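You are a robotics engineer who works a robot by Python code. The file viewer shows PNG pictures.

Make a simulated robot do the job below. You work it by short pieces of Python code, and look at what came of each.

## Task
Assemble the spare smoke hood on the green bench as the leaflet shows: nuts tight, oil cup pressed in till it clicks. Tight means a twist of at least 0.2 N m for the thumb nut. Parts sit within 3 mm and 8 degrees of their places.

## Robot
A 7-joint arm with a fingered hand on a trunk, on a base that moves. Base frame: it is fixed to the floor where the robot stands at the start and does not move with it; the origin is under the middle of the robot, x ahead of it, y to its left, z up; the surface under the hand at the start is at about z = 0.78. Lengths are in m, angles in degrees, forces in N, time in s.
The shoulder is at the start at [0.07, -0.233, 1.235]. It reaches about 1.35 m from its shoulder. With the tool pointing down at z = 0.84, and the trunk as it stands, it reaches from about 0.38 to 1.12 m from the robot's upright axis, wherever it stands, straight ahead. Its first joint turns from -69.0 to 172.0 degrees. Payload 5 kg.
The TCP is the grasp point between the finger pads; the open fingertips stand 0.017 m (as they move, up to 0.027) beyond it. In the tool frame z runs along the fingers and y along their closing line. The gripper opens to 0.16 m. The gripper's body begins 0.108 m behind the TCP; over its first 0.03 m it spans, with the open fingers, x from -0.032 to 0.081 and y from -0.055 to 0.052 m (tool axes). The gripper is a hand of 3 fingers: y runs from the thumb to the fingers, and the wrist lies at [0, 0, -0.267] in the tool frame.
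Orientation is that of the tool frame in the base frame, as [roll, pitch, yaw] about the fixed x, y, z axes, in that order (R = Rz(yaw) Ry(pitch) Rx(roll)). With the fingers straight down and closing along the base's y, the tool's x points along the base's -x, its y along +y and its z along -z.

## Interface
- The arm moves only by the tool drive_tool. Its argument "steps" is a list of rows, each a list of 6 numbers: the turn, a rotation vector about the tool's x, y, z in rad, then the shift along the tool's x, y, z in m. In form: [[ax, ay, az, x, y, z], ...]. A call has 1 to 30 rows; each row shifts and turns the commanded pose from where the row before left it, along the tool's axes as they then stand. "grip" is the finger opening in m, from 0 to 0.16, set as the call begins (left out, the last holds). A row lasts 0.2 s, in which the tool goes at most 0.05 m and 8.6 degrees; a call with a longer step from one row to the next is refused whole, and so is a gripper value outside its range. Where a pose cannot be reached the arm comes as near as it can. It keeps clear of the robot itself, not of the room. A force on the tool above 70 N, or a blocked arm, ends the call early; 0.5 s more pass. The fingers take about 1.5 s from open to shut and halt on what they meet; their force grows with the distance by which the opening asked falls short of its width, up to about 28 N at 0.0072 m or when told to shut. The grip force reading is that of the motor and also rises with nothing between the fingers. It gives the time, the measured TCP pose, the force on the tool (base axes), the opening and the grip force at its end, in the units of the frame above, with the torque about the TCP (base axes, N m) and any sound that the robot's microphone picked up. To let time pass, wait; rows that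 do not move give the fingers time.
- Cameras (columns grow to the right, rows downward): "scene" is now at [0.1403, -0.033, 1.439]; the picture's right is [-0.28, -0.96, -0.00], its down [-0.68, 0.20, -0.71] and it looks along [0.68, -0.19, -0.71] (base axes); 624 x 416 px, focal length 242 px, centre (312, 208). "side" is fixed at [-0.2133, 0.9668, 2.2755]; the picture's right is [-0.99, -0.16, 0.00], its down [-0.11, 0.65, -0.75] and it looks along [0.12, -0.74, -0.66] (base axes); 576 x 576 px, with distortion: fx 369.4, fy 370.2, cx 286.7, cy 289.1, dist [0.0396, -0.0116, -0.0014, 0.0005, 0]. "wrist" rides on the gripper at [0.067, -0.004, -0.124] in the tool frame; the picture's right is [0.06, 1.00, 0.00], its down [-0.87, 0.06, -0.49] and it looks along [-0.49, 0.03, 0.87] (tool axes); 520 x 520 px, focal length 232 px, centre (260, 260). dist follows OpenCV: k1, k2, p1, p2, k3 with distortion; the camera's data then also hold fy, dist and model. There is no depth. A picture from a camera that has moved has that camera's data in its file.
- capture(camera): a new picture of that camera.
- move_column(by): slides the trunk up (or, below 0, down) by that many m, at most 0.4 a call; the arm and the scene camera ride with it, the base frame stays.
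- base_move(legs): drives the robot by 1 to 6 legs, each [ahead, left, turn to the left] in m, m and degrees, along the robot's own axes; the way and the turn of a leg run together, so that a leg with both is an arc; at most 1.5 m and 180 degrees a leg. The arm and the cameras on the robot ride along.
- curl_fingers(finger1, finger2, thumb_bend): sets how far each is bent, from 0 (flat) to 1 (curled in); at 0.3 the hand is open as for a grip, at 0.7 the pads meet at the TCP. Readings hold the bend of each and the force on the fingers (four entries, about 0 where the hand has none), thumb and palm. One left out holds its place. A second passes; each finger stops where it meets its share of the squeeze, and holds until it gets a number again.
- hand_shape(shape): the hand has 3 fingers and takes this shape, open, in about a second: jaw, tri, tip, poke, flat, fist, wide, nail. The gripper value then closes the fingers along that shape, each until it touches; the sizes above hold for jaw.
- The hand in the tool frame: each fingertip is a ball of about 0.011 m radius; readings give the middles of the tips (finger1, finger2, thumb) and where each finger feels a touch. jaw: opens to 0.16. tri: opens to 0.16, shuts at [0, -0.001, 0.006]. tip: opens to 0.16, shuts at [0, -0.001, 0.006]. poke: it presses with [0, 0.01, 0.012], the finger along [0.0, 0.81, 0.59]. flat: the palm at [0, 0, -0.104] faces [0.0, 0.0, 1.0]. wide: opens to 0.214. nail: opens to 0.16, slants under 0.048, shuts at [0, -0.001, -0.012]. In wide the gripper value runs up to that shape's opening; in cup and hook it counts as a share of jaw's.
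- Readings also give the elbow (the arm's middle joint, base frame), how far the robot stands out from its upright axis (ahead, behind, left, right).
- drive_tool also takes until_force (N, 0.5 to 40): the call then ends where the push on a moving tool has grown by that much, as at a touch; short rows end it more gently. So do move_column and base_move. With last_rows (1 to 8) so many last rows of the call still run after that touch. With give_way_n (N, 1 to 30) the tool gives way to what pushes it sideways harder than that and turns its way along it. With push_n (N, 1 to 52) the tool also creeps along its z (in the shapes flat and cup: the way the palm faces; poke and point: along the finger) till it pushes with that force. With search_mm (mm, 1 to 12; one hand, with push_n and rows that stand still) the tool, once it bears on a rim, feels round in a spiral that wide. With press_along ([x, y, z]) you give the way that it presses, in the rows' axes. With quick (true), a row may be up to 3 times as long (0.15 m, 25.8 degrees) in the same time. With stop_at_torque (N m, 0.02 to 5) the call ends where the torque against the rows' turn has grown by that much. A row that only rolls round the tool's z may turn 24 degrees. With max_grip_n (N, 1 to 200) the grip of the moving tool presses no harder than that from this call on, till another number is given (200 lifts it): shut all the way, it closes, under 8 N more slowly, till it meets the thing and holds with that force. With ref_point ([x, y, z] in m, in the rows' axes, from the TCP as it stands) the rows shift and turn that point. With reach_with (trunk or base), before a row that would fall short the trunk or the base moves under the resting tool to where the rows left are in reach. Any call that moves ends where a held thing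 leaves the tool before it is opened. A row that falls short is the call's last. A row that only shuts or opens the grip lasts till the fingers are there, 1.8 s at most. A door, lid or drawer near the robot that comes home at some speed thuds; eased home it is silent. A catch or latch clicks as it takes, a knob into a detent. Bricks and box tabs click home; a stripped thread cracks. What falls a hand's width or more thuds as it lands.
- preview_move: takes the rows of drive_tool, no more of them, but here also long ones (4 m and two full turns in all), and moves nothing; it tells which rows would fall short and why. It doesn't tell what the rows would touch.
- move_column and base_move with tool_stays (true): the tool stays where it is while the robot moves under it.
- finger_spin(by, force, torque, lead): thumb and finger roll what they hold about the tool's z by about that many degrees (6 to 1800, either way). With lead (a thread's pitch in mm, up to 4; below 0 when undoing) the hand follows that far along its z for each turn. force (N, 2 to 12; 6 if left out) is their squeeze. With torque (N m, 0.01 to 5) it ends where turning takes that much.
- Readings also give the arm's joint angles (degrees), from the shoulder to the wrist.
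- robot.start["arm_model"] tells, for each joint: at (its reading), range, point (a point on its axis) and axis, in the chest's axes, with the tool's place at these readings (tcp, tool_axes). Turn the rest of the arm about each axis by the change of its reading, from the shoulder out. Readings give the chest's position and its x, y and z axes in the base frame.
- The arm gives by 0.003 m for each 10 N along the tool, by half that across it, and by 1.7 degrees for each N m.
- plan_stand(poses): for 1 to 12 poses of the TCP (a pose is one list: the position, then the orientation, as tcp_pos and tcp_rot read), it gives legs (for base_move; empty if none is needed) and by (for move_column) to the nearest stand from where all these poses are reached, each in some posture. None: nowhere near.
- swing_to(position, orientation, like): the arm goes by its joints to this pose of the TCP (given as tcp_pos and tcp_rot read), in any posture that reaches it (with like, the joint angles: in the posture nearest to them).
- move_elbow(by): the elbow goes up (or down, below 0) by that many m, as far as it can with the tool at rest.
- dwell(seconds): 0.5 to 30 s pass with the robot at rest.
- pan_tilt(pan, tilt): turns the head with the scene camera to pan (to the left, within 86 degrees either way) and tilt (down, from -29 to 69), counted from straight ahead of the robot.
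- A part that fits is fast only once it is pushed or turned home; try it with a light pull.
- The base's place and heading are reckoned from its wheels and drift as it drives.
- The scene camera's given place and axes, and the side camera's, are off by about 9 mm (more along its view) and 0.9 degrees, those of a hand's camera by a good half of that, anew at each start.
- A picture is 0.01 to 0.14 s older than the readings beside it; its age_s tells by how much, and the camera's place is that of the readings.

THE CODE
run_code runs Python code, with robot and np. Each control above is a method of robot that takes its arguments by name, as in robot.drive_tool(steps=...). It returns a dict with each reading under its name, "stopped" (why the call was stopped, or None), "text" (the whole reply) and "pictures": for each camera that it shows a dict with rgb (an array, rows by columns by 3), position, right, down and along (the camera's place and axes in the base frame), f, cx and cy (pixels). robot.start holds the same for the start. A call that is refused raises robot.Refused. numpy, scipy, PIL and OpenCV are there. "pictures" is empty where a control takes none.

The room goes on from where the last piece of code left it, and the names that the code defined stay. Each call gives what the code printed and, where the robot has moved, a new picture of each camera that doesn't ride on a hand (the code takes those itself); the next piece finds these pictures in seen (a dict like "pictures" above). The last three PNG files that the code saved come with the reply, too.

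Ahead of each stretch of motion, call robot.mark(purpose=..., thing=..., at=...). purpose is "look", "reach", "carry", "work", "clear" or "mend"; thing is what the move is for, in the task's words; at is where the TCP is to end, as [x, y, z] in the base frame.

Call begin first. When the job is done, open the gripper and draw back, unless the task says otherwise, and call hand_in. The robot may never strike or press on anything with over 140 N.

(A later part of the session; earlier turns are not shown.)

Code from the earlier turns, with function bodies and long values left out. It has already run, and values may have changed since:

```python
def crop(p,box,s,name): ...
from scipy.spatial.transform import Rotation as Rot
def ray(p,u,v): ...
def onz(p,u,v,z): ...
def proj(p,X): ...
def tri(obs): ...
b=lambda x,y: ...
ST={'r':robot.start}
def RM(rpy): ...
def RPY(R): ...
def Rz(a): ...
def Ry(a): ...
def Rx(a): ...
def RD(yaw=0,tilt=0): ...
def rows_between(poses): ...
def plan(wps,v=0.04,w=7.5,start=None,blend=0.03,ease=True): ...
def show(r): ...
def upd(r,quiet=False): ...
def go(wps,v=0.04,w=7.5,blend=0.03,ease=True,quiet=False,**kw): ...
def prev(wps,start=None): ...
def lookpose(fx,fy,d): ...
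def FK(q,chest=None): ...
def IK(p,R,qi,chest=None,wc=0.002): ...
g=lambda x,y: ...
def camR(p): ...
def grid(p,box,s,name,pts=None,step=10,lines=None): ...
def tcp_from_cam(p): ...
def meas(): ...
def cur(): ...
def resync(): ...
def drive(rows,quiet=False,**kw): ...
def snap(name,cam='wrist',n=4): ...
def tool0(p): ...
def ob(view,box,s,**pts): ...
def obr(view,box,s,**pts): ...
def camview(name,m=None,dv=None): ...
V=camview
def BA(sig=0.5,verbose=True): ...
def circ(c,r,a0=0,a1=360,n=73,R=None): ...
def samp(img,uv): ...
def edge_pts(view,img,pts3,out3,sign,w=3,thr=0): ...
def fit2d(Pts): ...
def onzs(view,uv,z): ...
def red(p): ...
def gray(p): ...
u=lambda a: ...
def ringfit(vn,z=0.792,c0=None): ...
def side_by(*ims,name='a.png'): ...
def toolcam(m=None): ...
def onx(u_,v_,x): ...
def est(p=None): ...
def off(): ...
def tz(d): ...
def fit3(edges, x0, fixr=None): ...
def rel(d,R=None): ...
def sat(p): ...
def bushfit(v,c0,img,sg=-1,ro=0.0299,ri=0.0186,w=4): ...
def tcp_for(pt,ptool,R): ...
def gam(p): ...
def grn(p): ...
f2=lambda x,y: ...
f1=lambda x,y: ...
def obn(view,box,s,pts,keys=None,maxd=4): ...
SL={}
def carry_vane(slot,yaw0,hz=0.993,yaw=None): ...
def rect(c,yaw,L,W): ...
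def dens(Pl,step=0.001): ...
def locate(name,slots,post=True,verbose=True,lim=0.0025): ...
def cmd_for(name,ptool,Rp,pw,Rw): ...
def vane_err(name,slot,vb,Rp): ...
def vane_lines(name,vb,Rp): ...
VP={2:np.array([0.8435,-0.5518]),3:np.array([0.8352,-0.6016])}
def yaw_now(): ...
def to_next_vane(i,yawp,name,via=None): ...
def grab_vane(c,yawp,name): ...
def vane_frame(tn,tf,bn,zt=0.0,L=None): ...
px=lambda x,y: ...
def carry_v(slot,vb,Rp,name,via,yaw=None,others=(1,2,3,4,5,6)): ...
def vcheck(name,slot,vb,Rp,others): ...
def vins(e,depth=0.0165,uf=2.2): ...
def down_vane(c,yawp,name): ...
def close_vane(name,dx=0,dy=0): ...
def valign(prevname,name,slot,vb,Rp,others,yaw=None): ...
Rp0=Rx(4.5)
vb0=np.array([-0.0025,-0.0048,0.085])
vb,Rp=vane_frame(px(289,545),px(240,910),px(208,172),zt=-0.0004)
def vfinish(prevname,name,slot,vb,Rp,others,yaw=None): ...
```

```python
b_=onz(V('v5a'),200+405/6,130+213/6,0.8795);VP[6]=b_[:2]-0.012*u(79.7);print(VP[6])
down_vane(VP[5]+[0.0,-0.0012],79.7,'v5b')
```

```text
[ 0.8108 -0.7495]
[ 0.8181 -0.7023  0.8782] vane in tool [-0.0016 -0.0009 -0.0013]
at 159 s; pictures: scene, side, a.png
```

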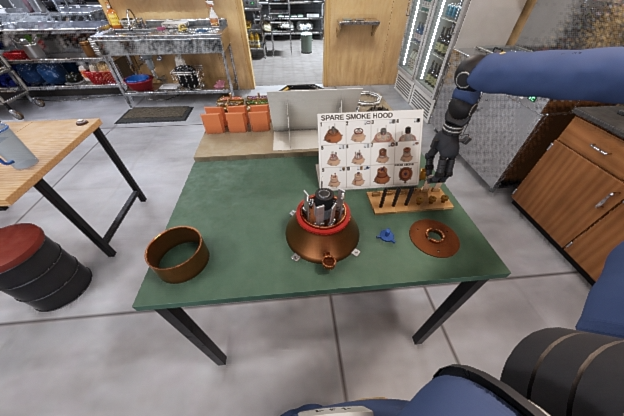

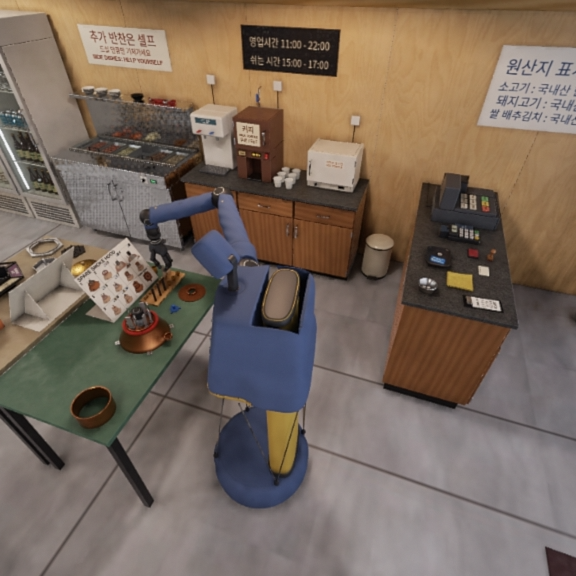

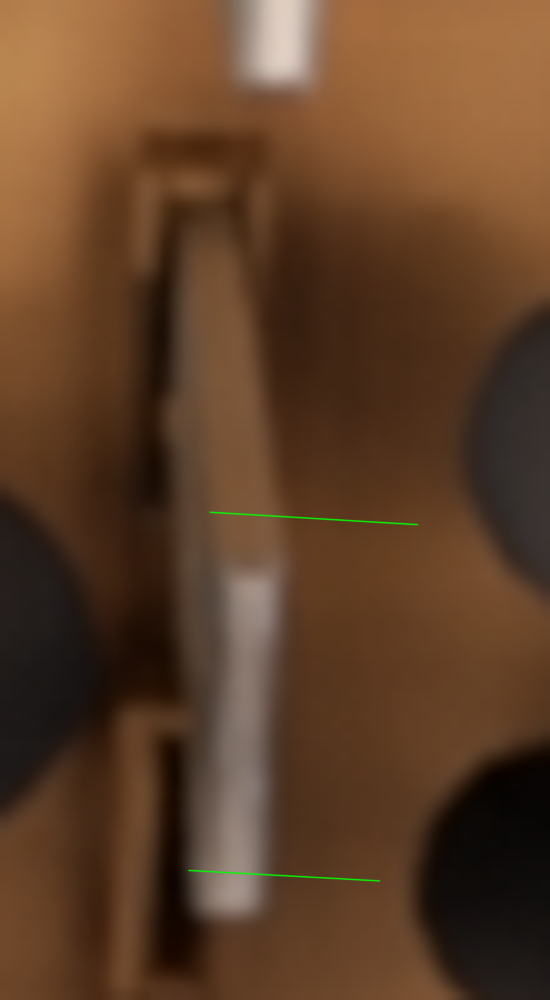

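```python
close_vane('v5c',-0.0014,-0.001)
if min(ST['r']['finger forces'][:2])>1:
    vb,Rp=vb0+[0,0,-0.001],Rp0
    carry_v(4,vb,Rp,'v5d',[(0.85,-0.38,1.025),(0.848,-0.225,1.025)],others=(4,))
```

```text
t 161.9 stop None pos [0.8198, -0.7015, 0.8798] rot [180.0, -0.2, -100.1] F [-0.6, -0.2, -0.2] T [0.03, -0.02, -0.01] w 0.0 ff 7.8 J [120.1, 64.5, -133.3, 88.2, -74.8, 12.4, -59.3]
    mean force : [-0.04, -0.07, -0.05]
    touch : [[0.0126, 0.0014, 0.0065], [-0.0127, 0.0026, 0.0059], [0.0006, -0.0018, 0.0054]]
    joints allow a turn about the tool's z of : [230.0, -110.0]
   meas-cmd mm [-0.2  1.9  0.9] [-0.2   0.04  0.2 ]
[[0.0153, 0.0095, 0.0072], [-0.0145, 0.0097, 0.006], [0.0005, -0.0125, 0.0052]] [4.2, 3.5, 0.1, 0.1, 7.7, 0.0]
[ 0.8203 -0.7011  0.8799]
every row is in reach
fingertips at the last pose, as now bent (base frame): [[0.778, -0.202, 0.978], [0.806, -0.214, 0.979], [0.783, -0.227, 0.978]]
t 166.6 stop None pos [0.7851, -0.2157, 0.9835] rot [175.7, -0.1, 154.8] F [-0.6, 0.0, -0.5] T [-0.05, 0.01, 0.01] w 0.0 ff 7.9 J [121.0, 39.5, -118.1, 116.6, -68.6, 16.8, 100.3]
    touch : [[0.0117, 0.0009, 0.0057], [-0.012, 0.0024, 0.0058], [0.0006, -0.0021, 0.0047]]
    joints allow a turn about the tool's z of : [70.0, -270.0]
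   meas-cmd mm [-3.8  2.1 -0.6] [-0.14  0.18  0.15]
locate v5d 30.0 0.25 0.25
err along,across,height mm -4.8 0.0 8.3 rot [ 0.2  0.2 -0.2]
at 167 s; pictures: scene, side, a.png
```

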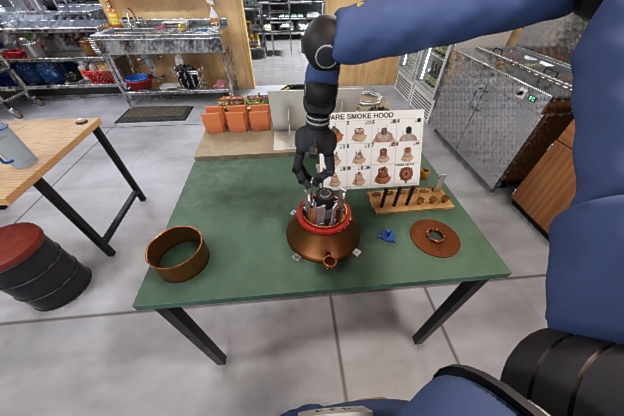

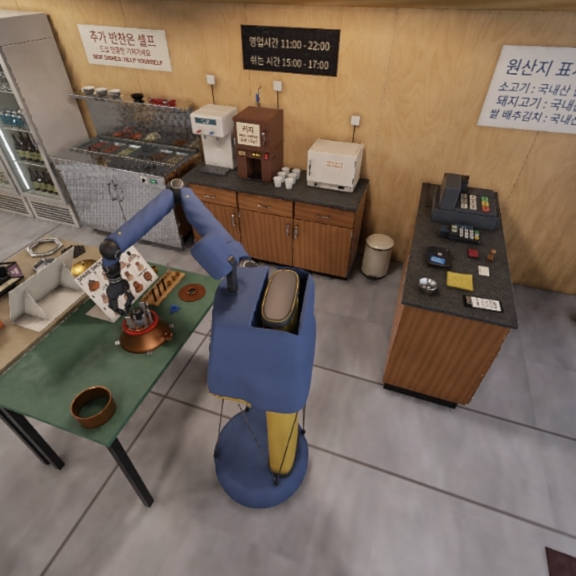

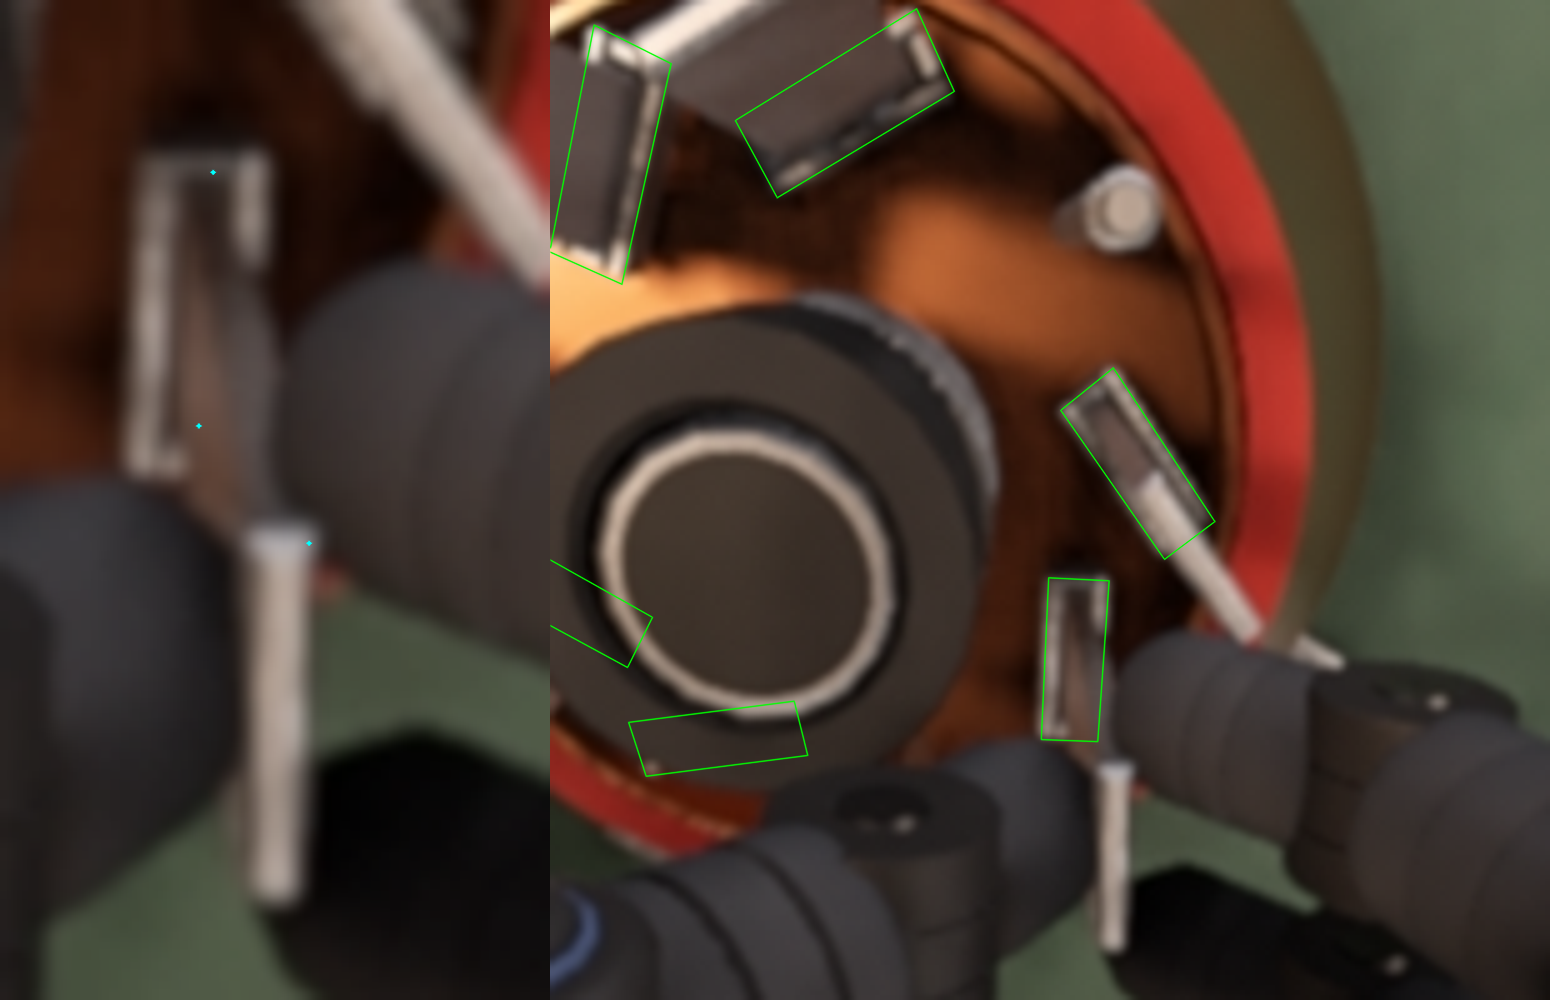

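```python
vb,Rp=vane_frame(px(284,530),px(275,900),px(205,165),zt=0.0004)
e=valign('v5d','v5e',4,vb,Rp,(4,))
```

```text
vane width 0.0254 tilt [ 4.   0.1 -2.8] bottom [-0.0022 -0.0049  0.0852]
[ 0.0045 -0.0015 -0.0019] [ 0.2639 -0.4137  2.963 ]
t 168.0 stop None pos [0.7923, -0.2179, 0.9815] rot [175.6, 0.0, 151.9] F [0.0, -0.6, -0.5] T [0.01, 0.03, 0.04] w 0.0 ff 7.9 J [120.4, 39.4, -118.0, 115.8, -68.7, 16.1, 102.4]
    touch : [[0.0113, 0.0012, 0.0062], [-0.0117, 0.0021, 0.0065], [-0.0003, -0.0021, 0.0051]]
    joints allow a turn about the tool's z of : [70.0, -280.0]
   meas-cmd mm [-1.1  1.4 -0.7] [0.23 0.09 0.24]
locate v5e 28.3 1.0 -0.25
err along,across,height mm 3.3 1.8 4.2 rot [-0.4 -0.  -0.1]
at 168 s; pictures: scene, side, a.png
```

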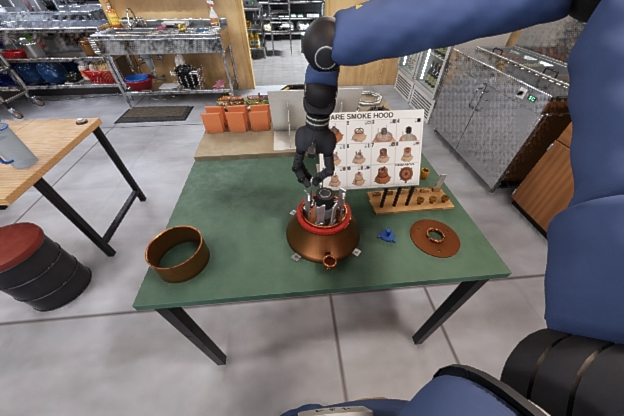

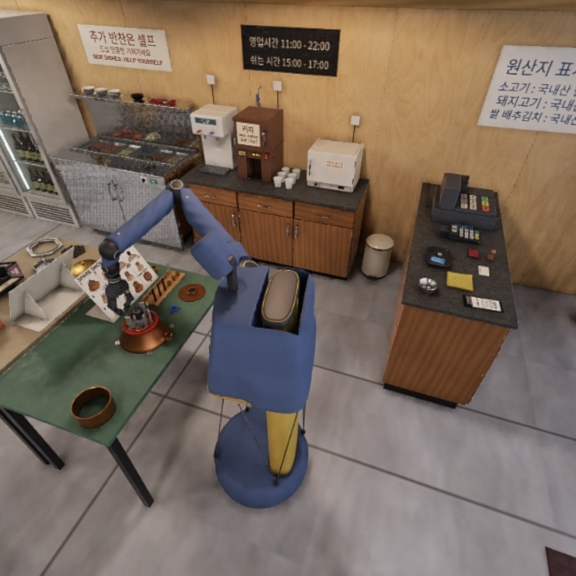

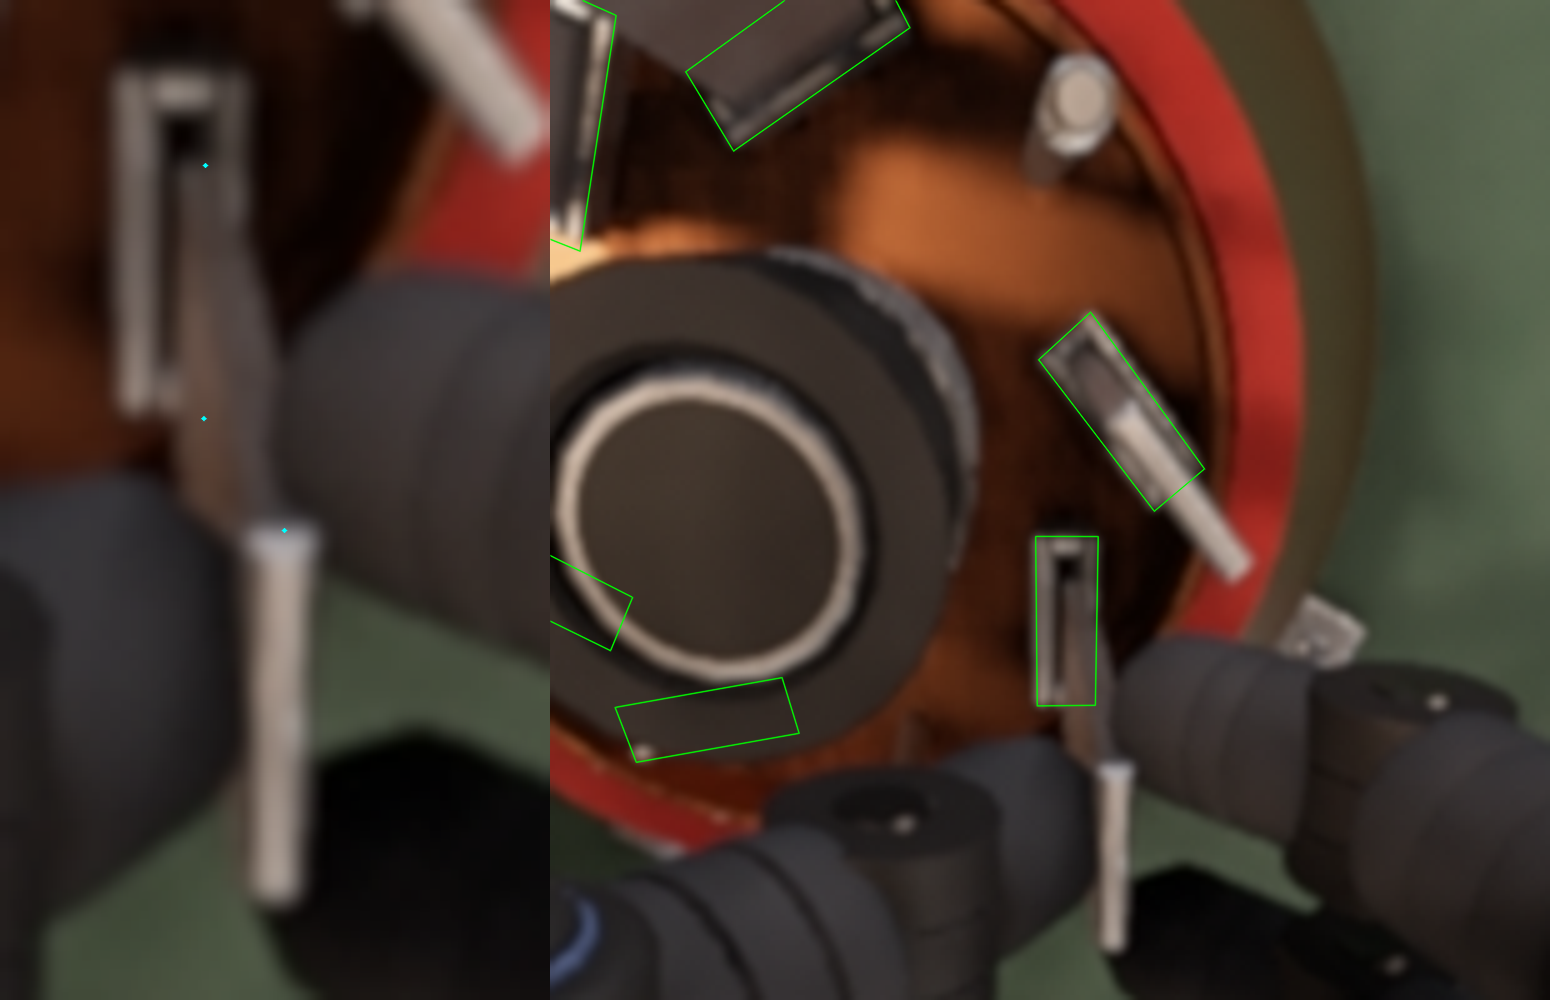

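```python
r=go([rel([-e[0]*0.9,-e[1]*0.9,-0.0015])],v=0.002,ease=False)
e=vcheck('v5f',4,vb,Rp,(4,))
if np.linalg.norm(e[:2])<0.0016:
    r=vins(e*[0.6,0.6,1]);e=vcheck('v5g',4,vb,Rp,(4,))
```

```text
t 169.4 stop None pos [0.7895, -0.2174, 0.9797] rot [175.5, 0.0, 151.9] F [0.1, 0.4, -0.7] T [-0.01, 0.01, -0.02] w 0.0 ff 8.0 J [120.4, 39.7, -117.9, 116.4, -68.7, 15.8, 102.7]
    touch : [[0.0119, 0.0008, 0.006], [-0.0124, 0.0022, 0.0062], [0.0, -0.002, 0.0048]]
    joints allow a turn about the tool's z of : [70.0, -280.0]
   meas-cmd mm [-0.5  2.1 -1. ] [0.32 0.04 0.24]
locate v5f 28.1 -0.0 -0.25
err along,across,height mm -0.0 0.0 2.8 rot [-0.5 -0.  -0.2]
t 171.1 stop None pos [0.7884, -0.22, 0.9611] rot [175.5, 0.0, 151.9] F [-0.4, 0.3, 0.7] T [0.03, 0.05, 0.0] w 0.0 ff 8.0 J [119.2, 39.6, -119.0, 116.4, -67.4, 14.2, 102.6]
    touch : [[0.0118, 0.0011, 0.0061], [-0.0124, 0.0023, 0.0059], [0.0015, -0.0023, 0.0052]]
    joints allow a turn about the tool's z of : [70.0, -280.0]
   meas-cmd mm [-1.6 -0.5 -0.3] [0.32 0.04 0.24]
[4.5, 4.3, 0.1, 0.1, 8.9, 0.0]
locate v5g 23.6 1.0 0.5
err along,across,height mm 1.6 -1.1 -16.8 rot [-0.4 -0.1 -0.1]
at 171 s; pictures: scene, side, a.png
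```

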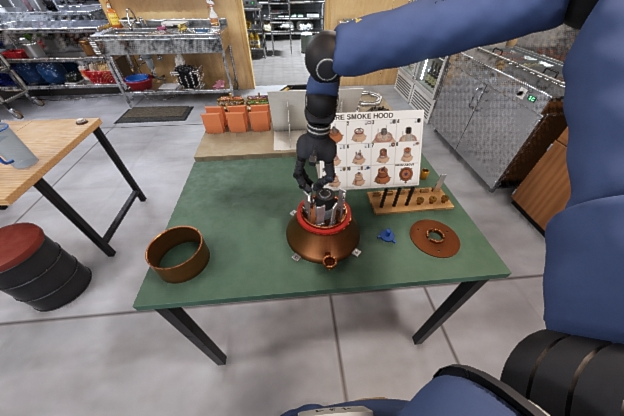

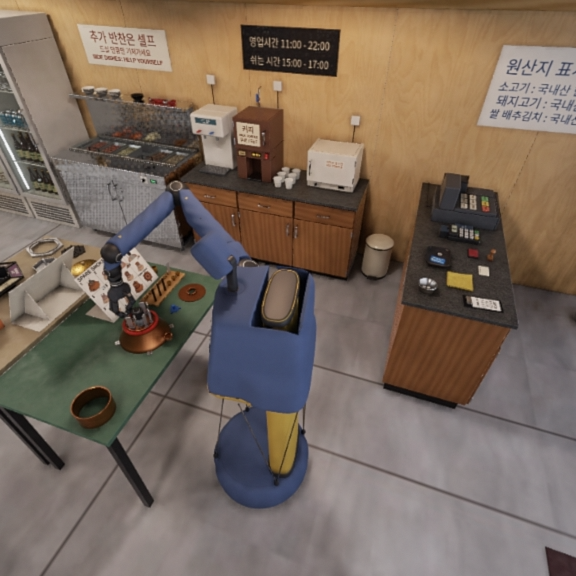

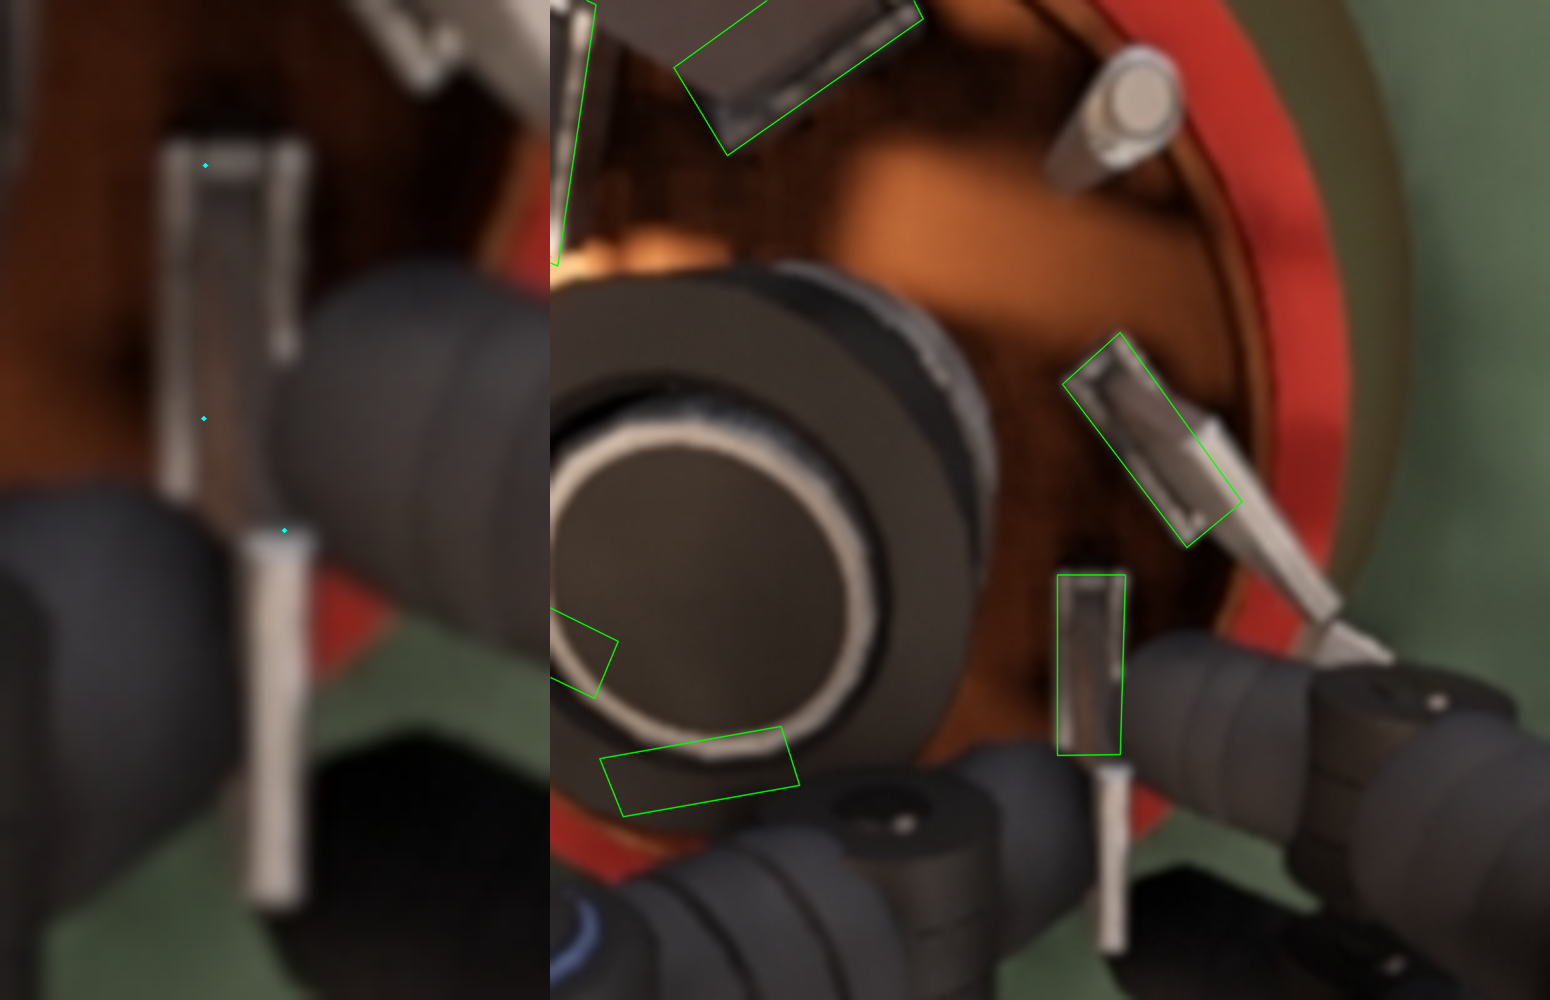

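```python
s=SL[5];pv=np.array([*VP[6],0.88]);ps=np.array([*s['c'][:2],0.985])
up=cur()[0]+[0,0,0.06]
for yw in(-100,-105.35,-110):
    print(yw);prev([(up,None),([0.80,-0.5,1.02],RD(-65)),(pv,RD(-100.3)),([0.80,-0.42,1.02],RD(-100.3)),(ps,RD(yw)@Rx(4.5)),(ps-[0,0,0.025],None)])
for yw in(250,254.65):
    print(yw);prev([(up,None),([0.80,-0.5,1.02],RD(25)),(pv,RD(79.7)),([0.80,-0.42,1.02],RD(180)),(ps,RD(yw)@Rx(-4.5)),(ps-[0,0,0.025],None)])
```

```text
-100
every row is in reach
fingertips at the last pose, as now bent (base frame): [[0.79, -0.272, 0.952], [0.786, -0.302, 0.953], [0.768, -0.284, 0.955]]
-105.35
every row is in reach
fingertips at the last pose, as now bent (base frame): [[0.791, -0.273, 0.952], [0.784, -0.303, 0.953], [0.768, -0.283, 0.955]]
-110
would fall short: row 5, 6 (row 5: joint 5, 7 at its end (1 is at the shoulder); short by 0.01 m and 1.0 degrees; the last pose is in reach with the trunk moved by 0.1 m; with reach_with the robot looks for a place from which the rows are in reach)
fingertips at the last pose, as now bent (base frame): [[0.792, -0.274, 0.952], [0.783, -0.303, 0.953], [0.768, -0.282, 0.955]]
250
would fall short: row 6 (row 6: joint 3, 7 at its end (1 is at the shoulder); short by 0.009 m and 1.0 degrees; the last pose is in reach with the trunk moved by -0.25 m; with reach_with the robot looks for a place from which the rows are in reach)
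fingertips at the last pose, as now bent (base frame): [[0.793, -0.275, 0.953], [0.784, -0.303, 0.954], [0.769, -0.282, 0.953]]
254.65
would fall short: row 5, 6 (row 5: joint 3, 7 at its end (1 is at the shoulder); short by 0.014 m and 8.0 degrees; the last pose is in reach with the trunk moved by -0.15 m; with reach_with the robot looks for a place from which the rows are in reach)
fingertips at the last pose, as now bent (base frame): [[0.792, -0.274, 0.953], [0.785, -0.303, 0.954], [0.769, -0.283, 0.953]]
at 171 s; pictures: scene, side
```

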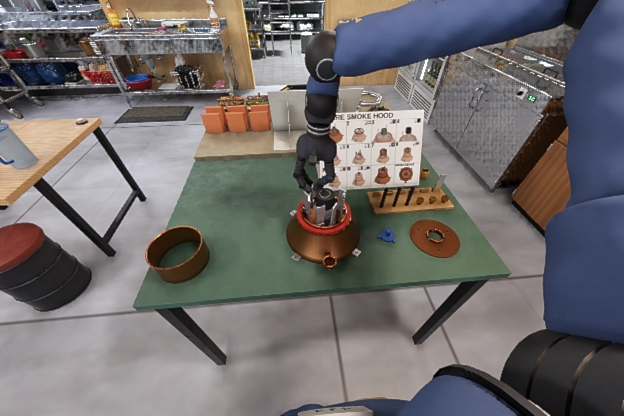

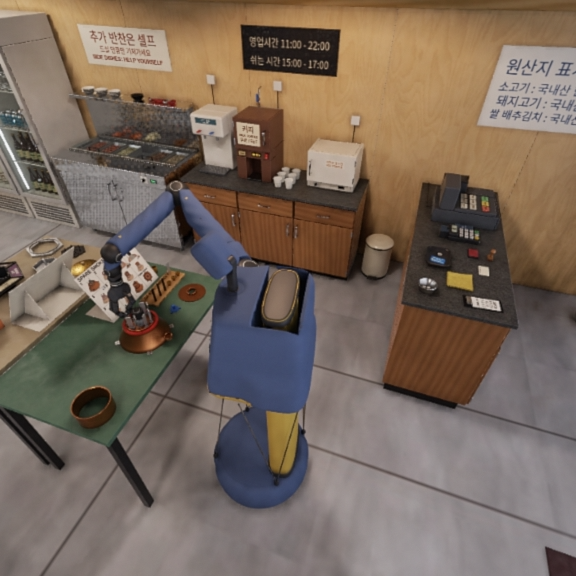

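```python
p=to_next_vane(6,-100.3,'v6a')
```

```text
t 177.2 stop None pos [0.8143, -0.7497, 0.9151] rot [179.8, 0.0, 79.7] F [0.4, -0.2, 0.0] T [0.0, 0.0, 0.0] w 0.0201 ff 0.0 J [124.8, 65.3, -136.2, 84.0, -77.3, 14.8, 114.8]
    joints allow a turn about the tool's z of : [60.0, -280.0]
   meas-cmd mm [ 1.5 -0.2  0.1] [-0.04 -0.2   0.  ]
at 177 s; pictures: scene, side, a.png
```

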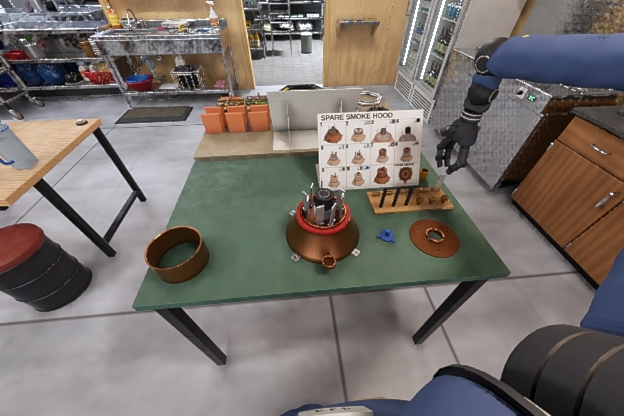

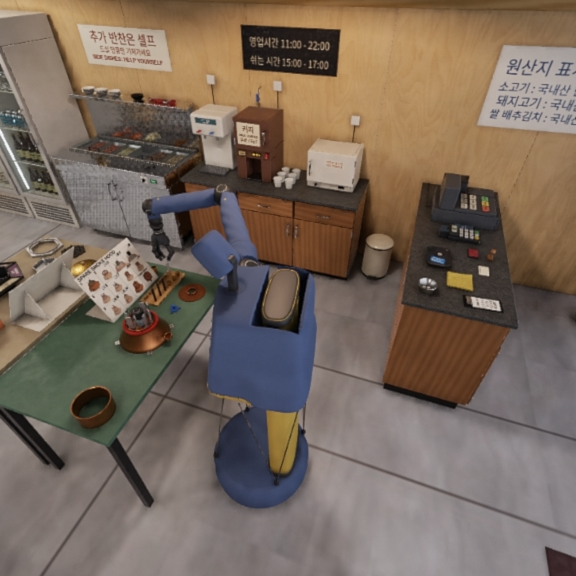

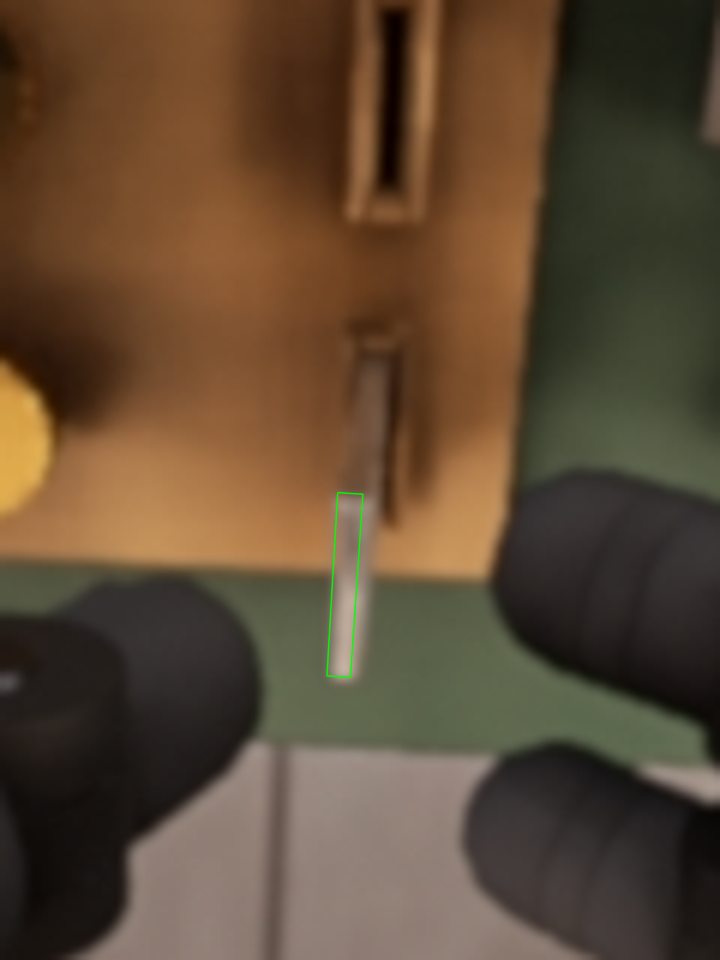

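```python
down_vane(VP[6]+[-0.0002,0.0016],-100.3,'v6b')
```

```text
[ 0.8113 -0.7468  0.8785] vane in tool [-0.0012 -0.0005 -0.001 ]
at 178 s; pictures: scene, side, a.png
```

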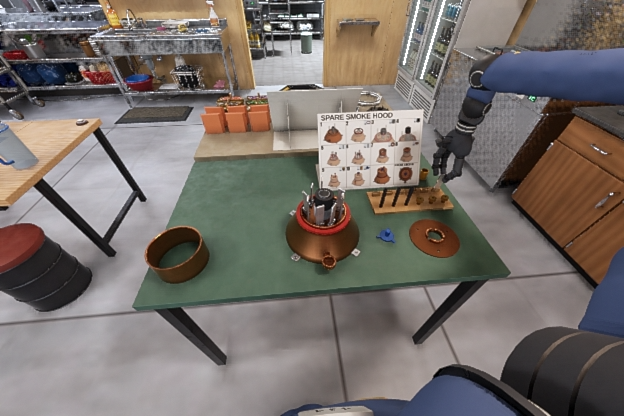

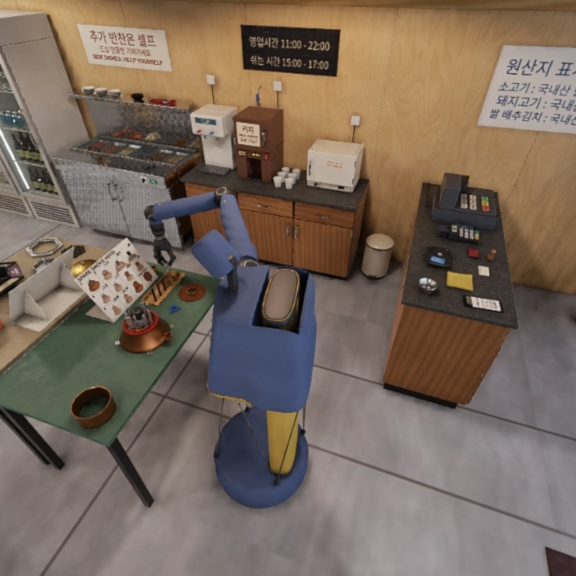

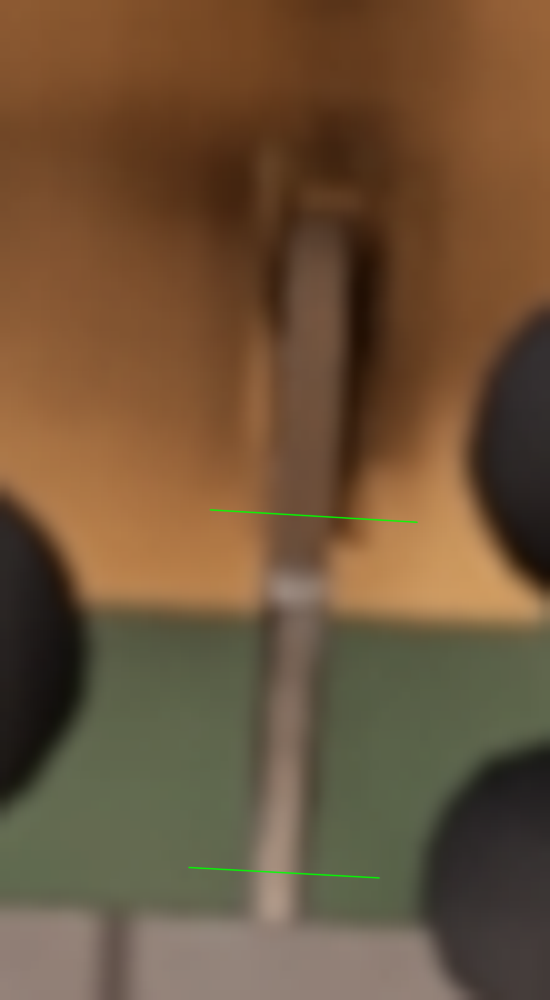

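```python
close_vane('v6c',-0.0014,0.0005)
if min(ST['r']['finger forces'][:2])>1:
    vb,Rp=np.array([-0.0025,0.006,0.0845]),Rx(-3.5)
    carry_v(5,vb,Rp,'v6d',[(0.81,-0.45,1.025),(0.80,-0.33,1.025)],yaw=-104,others=(5,))
```

```text
t 180.1 stop None pos [0.8126, -0.7501, 0.8772] rot [179.9, 0.0, 79.7] F [-0.7, 0.0, 0.3] T [0.0, 0.01, 0.0] w 0.0 ff 7.9 J [121.3, 65.9, -135.6, 84.3, -74.6, 13.4, 115.4]
    mean force : [-0.06, -0.15, 0.27]
    touch : [[0.0106, 0.003, 0.0067], [-0.0131, 0.0034, 0.0073], [0.0002, -0.0011, 0.0045]]
    joints allow a turn about the tool's z of : [60.0, -290.0]
   meas-cmd mm [ 2.6 -0.2 -2.3] [-0.02 -0.1  -0.  ]
[[0.0149, 0.0096, 0.0069], [-0.015, 0.0113, 0.0068], [0.0003, -0.011, 0.0061]] [3.1, 2.8, 0.0, 0.0, 5.7, 0.1]
[ 0.8117 -0.7492  0.8768]
every row is in reach
fingertips at the last pose, as now bent (base frame): [[0.792, -0.271, 0.976], [0.786, -0.3, 0.976], [0.768, -0.28, 0.979]]
t 184.5 stop None pos [0.7799, -0.284, 0.9859] rot [-176.4, 0.3, 76.1] F [0.0, 0.8, -0.3] T [0.02, 0.02, 0.0] w 0.0 ff 8.1 J [123.8, 41.3, -123.0, 113.8, -72.5, 22.1, 171.8]
    touch : [[0.0111, 0.0029, 0.0062], [-0.0133, 0.0031, 0.006], [0.0005, -0.0009, 0.0042]]
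    joints allow a turn about the tool's z of : [0.0, -340.0]
   meas-cmd mm [0.9 0.1 1.2] [-0.27  0.17  0.1 ]
locate v6d 26.5 -0.5 -0.5
err along,across,height mm -0.4 -0.1 9.5 rot [ 0.1 -0.3 -1.5]
at 185 s; pictures: scene, side, a.png
```

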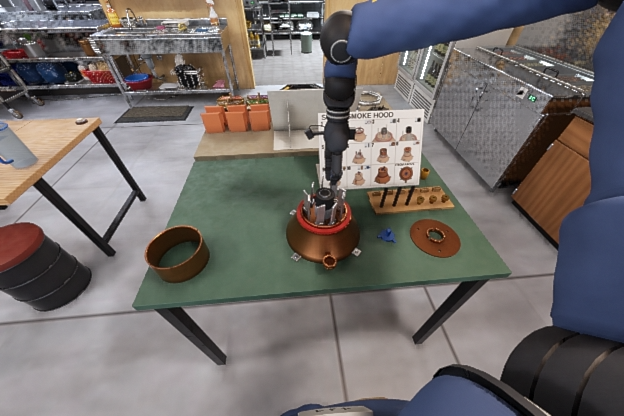

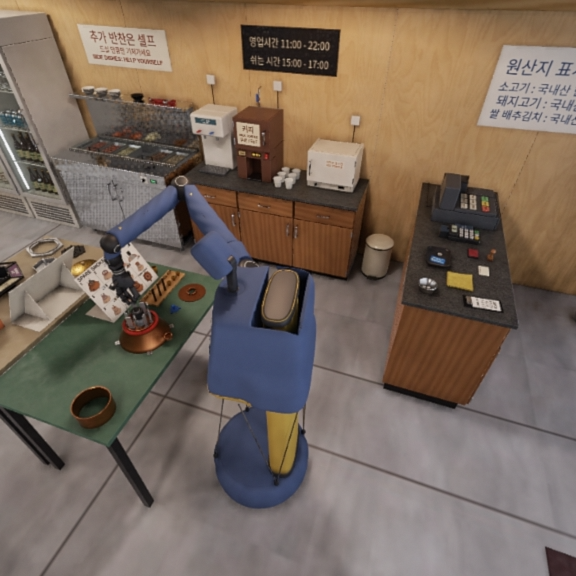

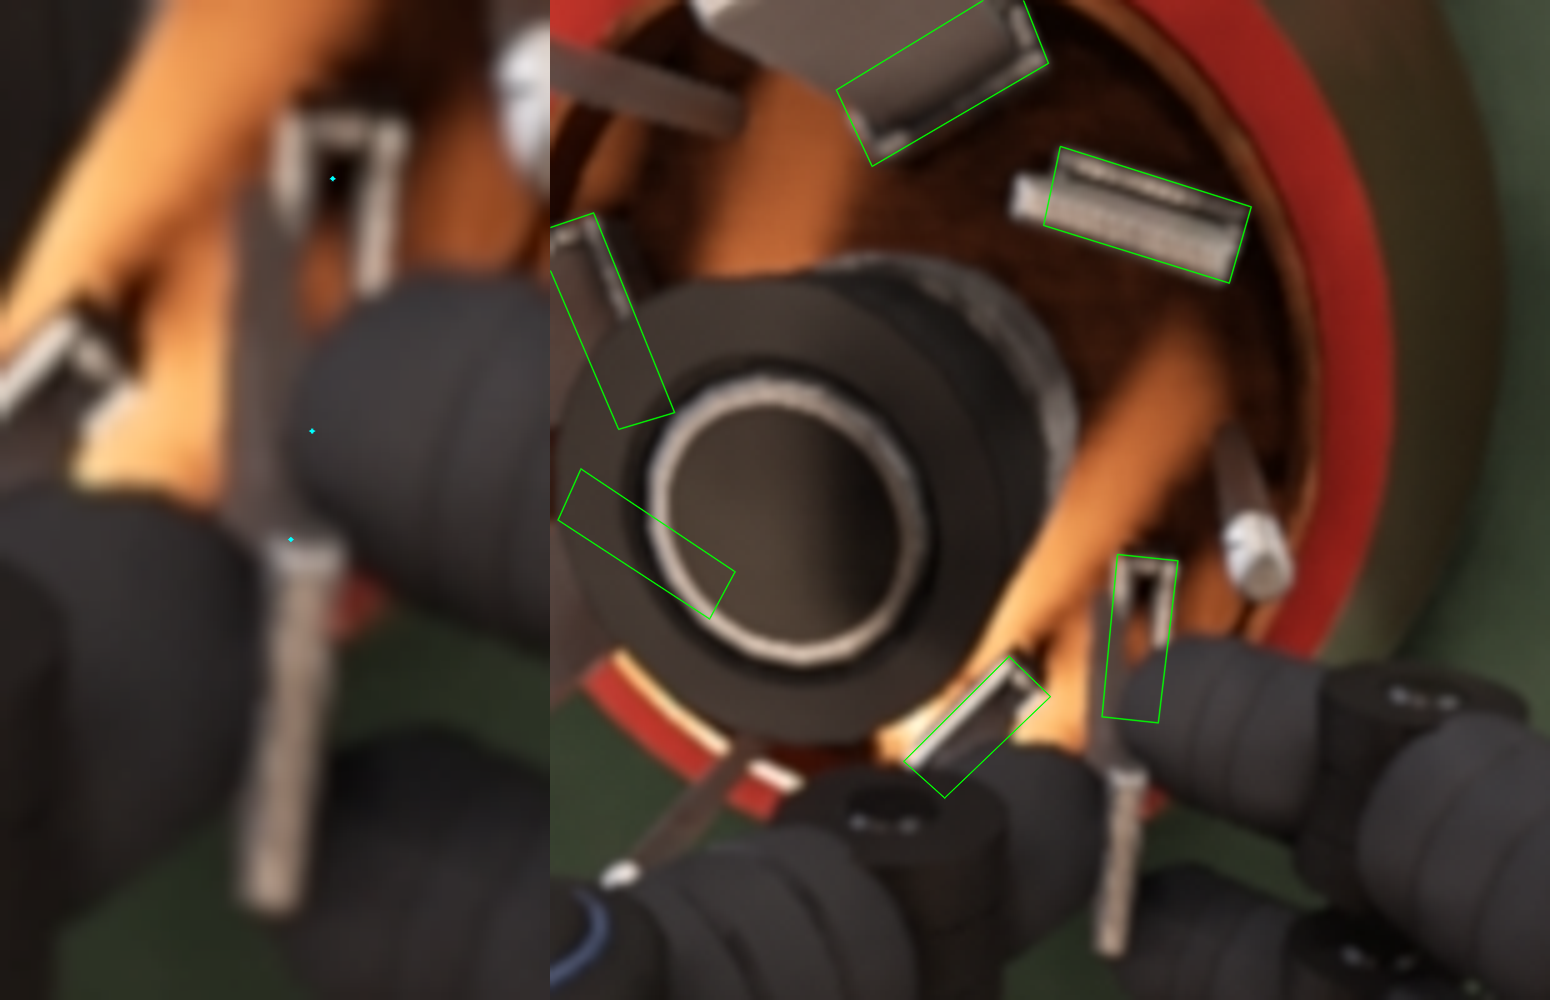

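```python
vb,Rp=vane_frame(px(308,547),px(272,908),px(262,190),zt=-0.0015)
pc,Rc=cmd_for('v6d',vb,Rp,[*SL[5]['c'][:2],0.897],RD(-103.5));print(pc-cur()[0],np.degrees(Rot.from_matrix(cur()[1].T@Rc).as_rotvec()))
pr=prev([(pc,Rc),(pc-[0,0,0.022],Rc)])
if 'every row' in pr['text']: e=valign('v6d','v6e',5,vb,Rp,(5,),yaw=-103.5)
```

```text
vane width 0.0246 tilt [ 1.4 -0.9  0.9] bottom [-0.0037 -0.0005  0.0833]
[-0.001  -0.0007 -0.0057] [-5.0101  1.1227 -1.335 ]
every row is in reach
fingertips at the last pose, as now bent (base frame): [[0.791, -0.271, 0.95], [0.785, -0.301, 0.95], [0.767, -0.281, 0.951]]
[-0.001  -0.0007 -0.0057] [-5.0101  1.1227 -1.335 ]
t 185.4 stop None pos [0.7777, -0.2849, 0.9794] rot [178.7, -1.2, 77.4] F [-0.2, 0.4, 0.3] T [-0.02, 0.0, -0.01] w 0.0 ff 8.2 J [123.8, 43.4, -122.6, 117.4, -70.5, 16.1, 172.8]
    touch : [[0.0115, 0.0027, 0.006], [-0.0125, 0.0034, 0.0068], [-0.0003, -0.0008, 0.0045]]
    joints allow a turn about the tool's z of : [0.0, -350.0]
   meas-cmd mm [-0.3 -0.1  0.4] [0.1  0.21 0.09]
locate v6e 26.0 0.25 0.25
err along,across,height mm -0.6 -0.3 3.4 rot [ 0.1  0.4 -1.8]
at 185 s; pictures: scene, side, a.png
```

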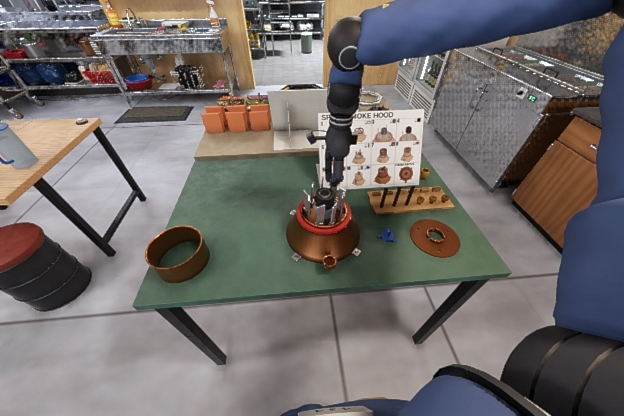

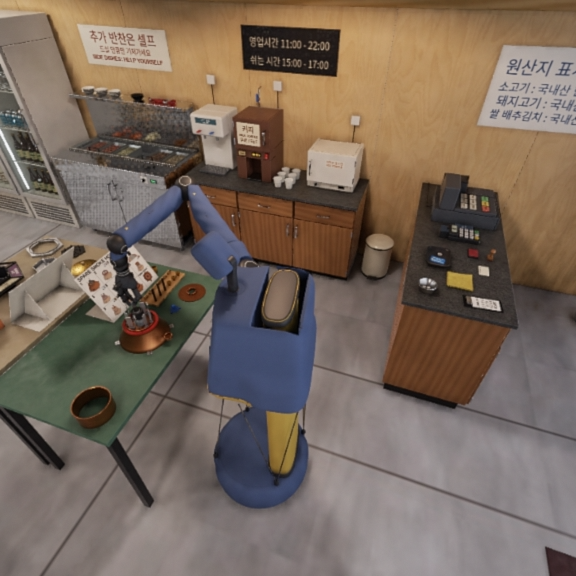

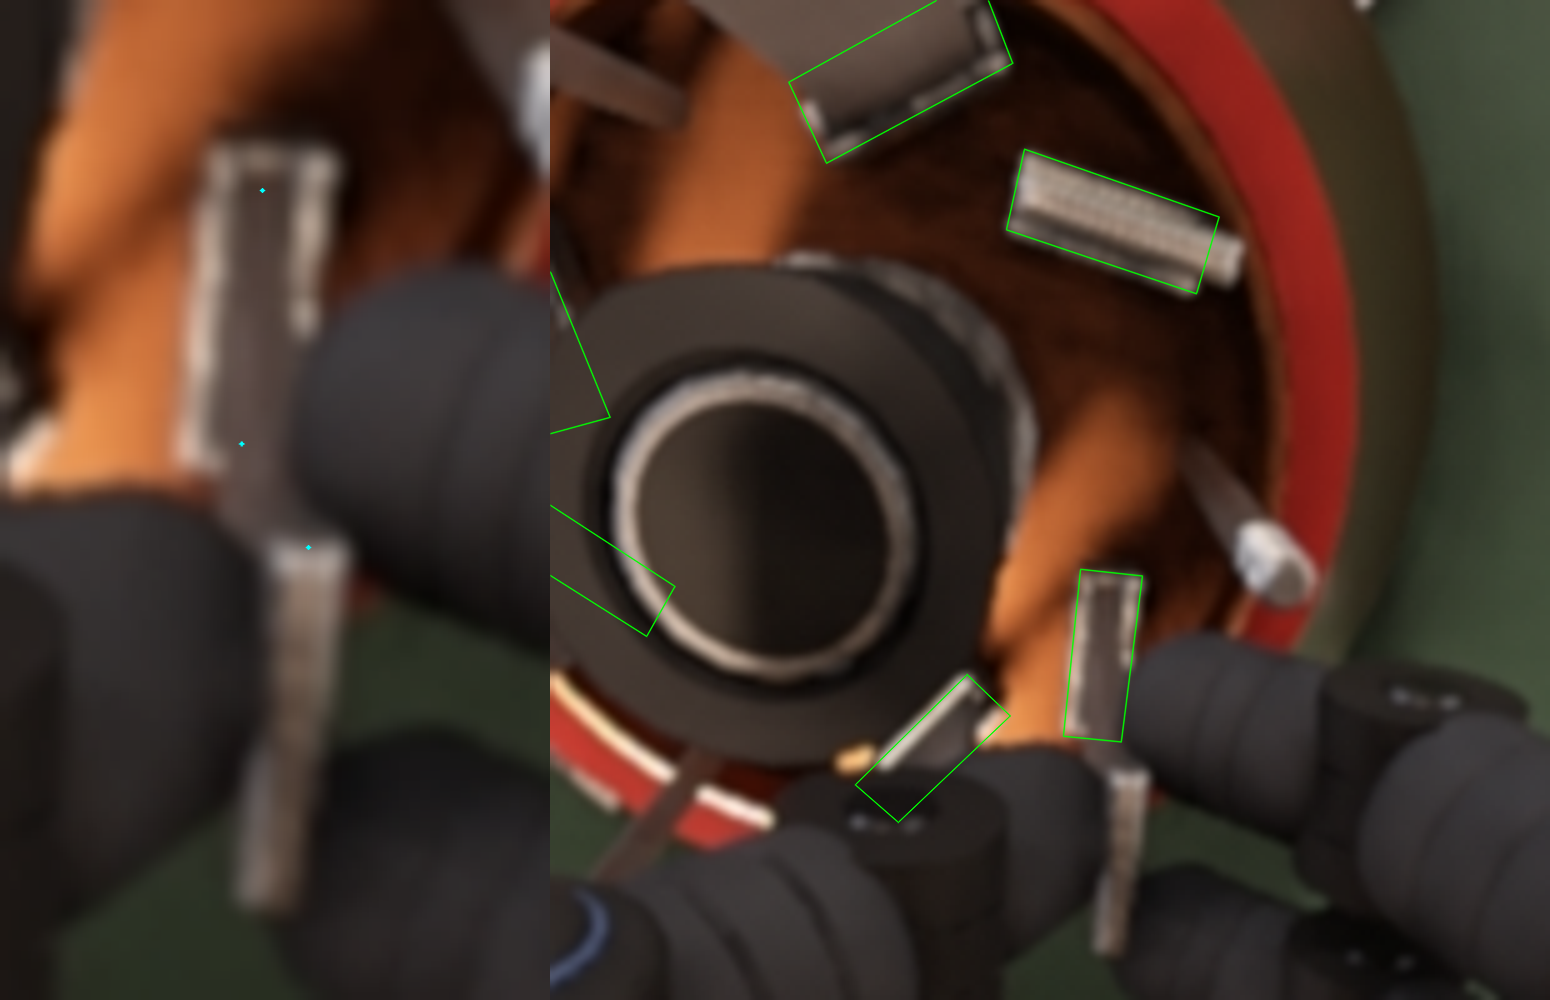

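```python
r=vins(e*[1.3,1.3,1]);e=vcheck('v6f',5,vb,Rp,(5,))
```

```text
t 187.5 stop stopped in row 7: the force on the tool changed by as much as was asked; the commanded pose now lies on the row's line, as far along as the tool got pos [0.778, -0.2843, 0.9593] rot [178.7, -1.2, 77.4] F [-0.9, -1.3, 0.8] T [0.01, 0.0, -0.02] w 0.0 ff 8.5 J [122.4, 43.3, -123.0, 117.5, -69.7, 14.6, 173.0]
    touch : [[0.0111, 0.0029, 0.0058], [-0.0136, 0.0022, 0.0052], [0.0002, -0.0003, 0.005]]
    joints allow a turn about the tool's z of : [0.0, -350.0]
    stopped in row 7 : the force on the tool changed by as much as was asked; the commanded pose now lies on the row's line, as far along as the tool got
[5.1, 3.3, 0.1, 0.1, 7.9, 0.0]
locate v6f 18.9 0.75 -0.0
err along,across,height mm -0.9 -0.2 -15.8 rot [ 0.2  0.4 -1.8]
at 188 s; pictures: scene, side, a.png
```

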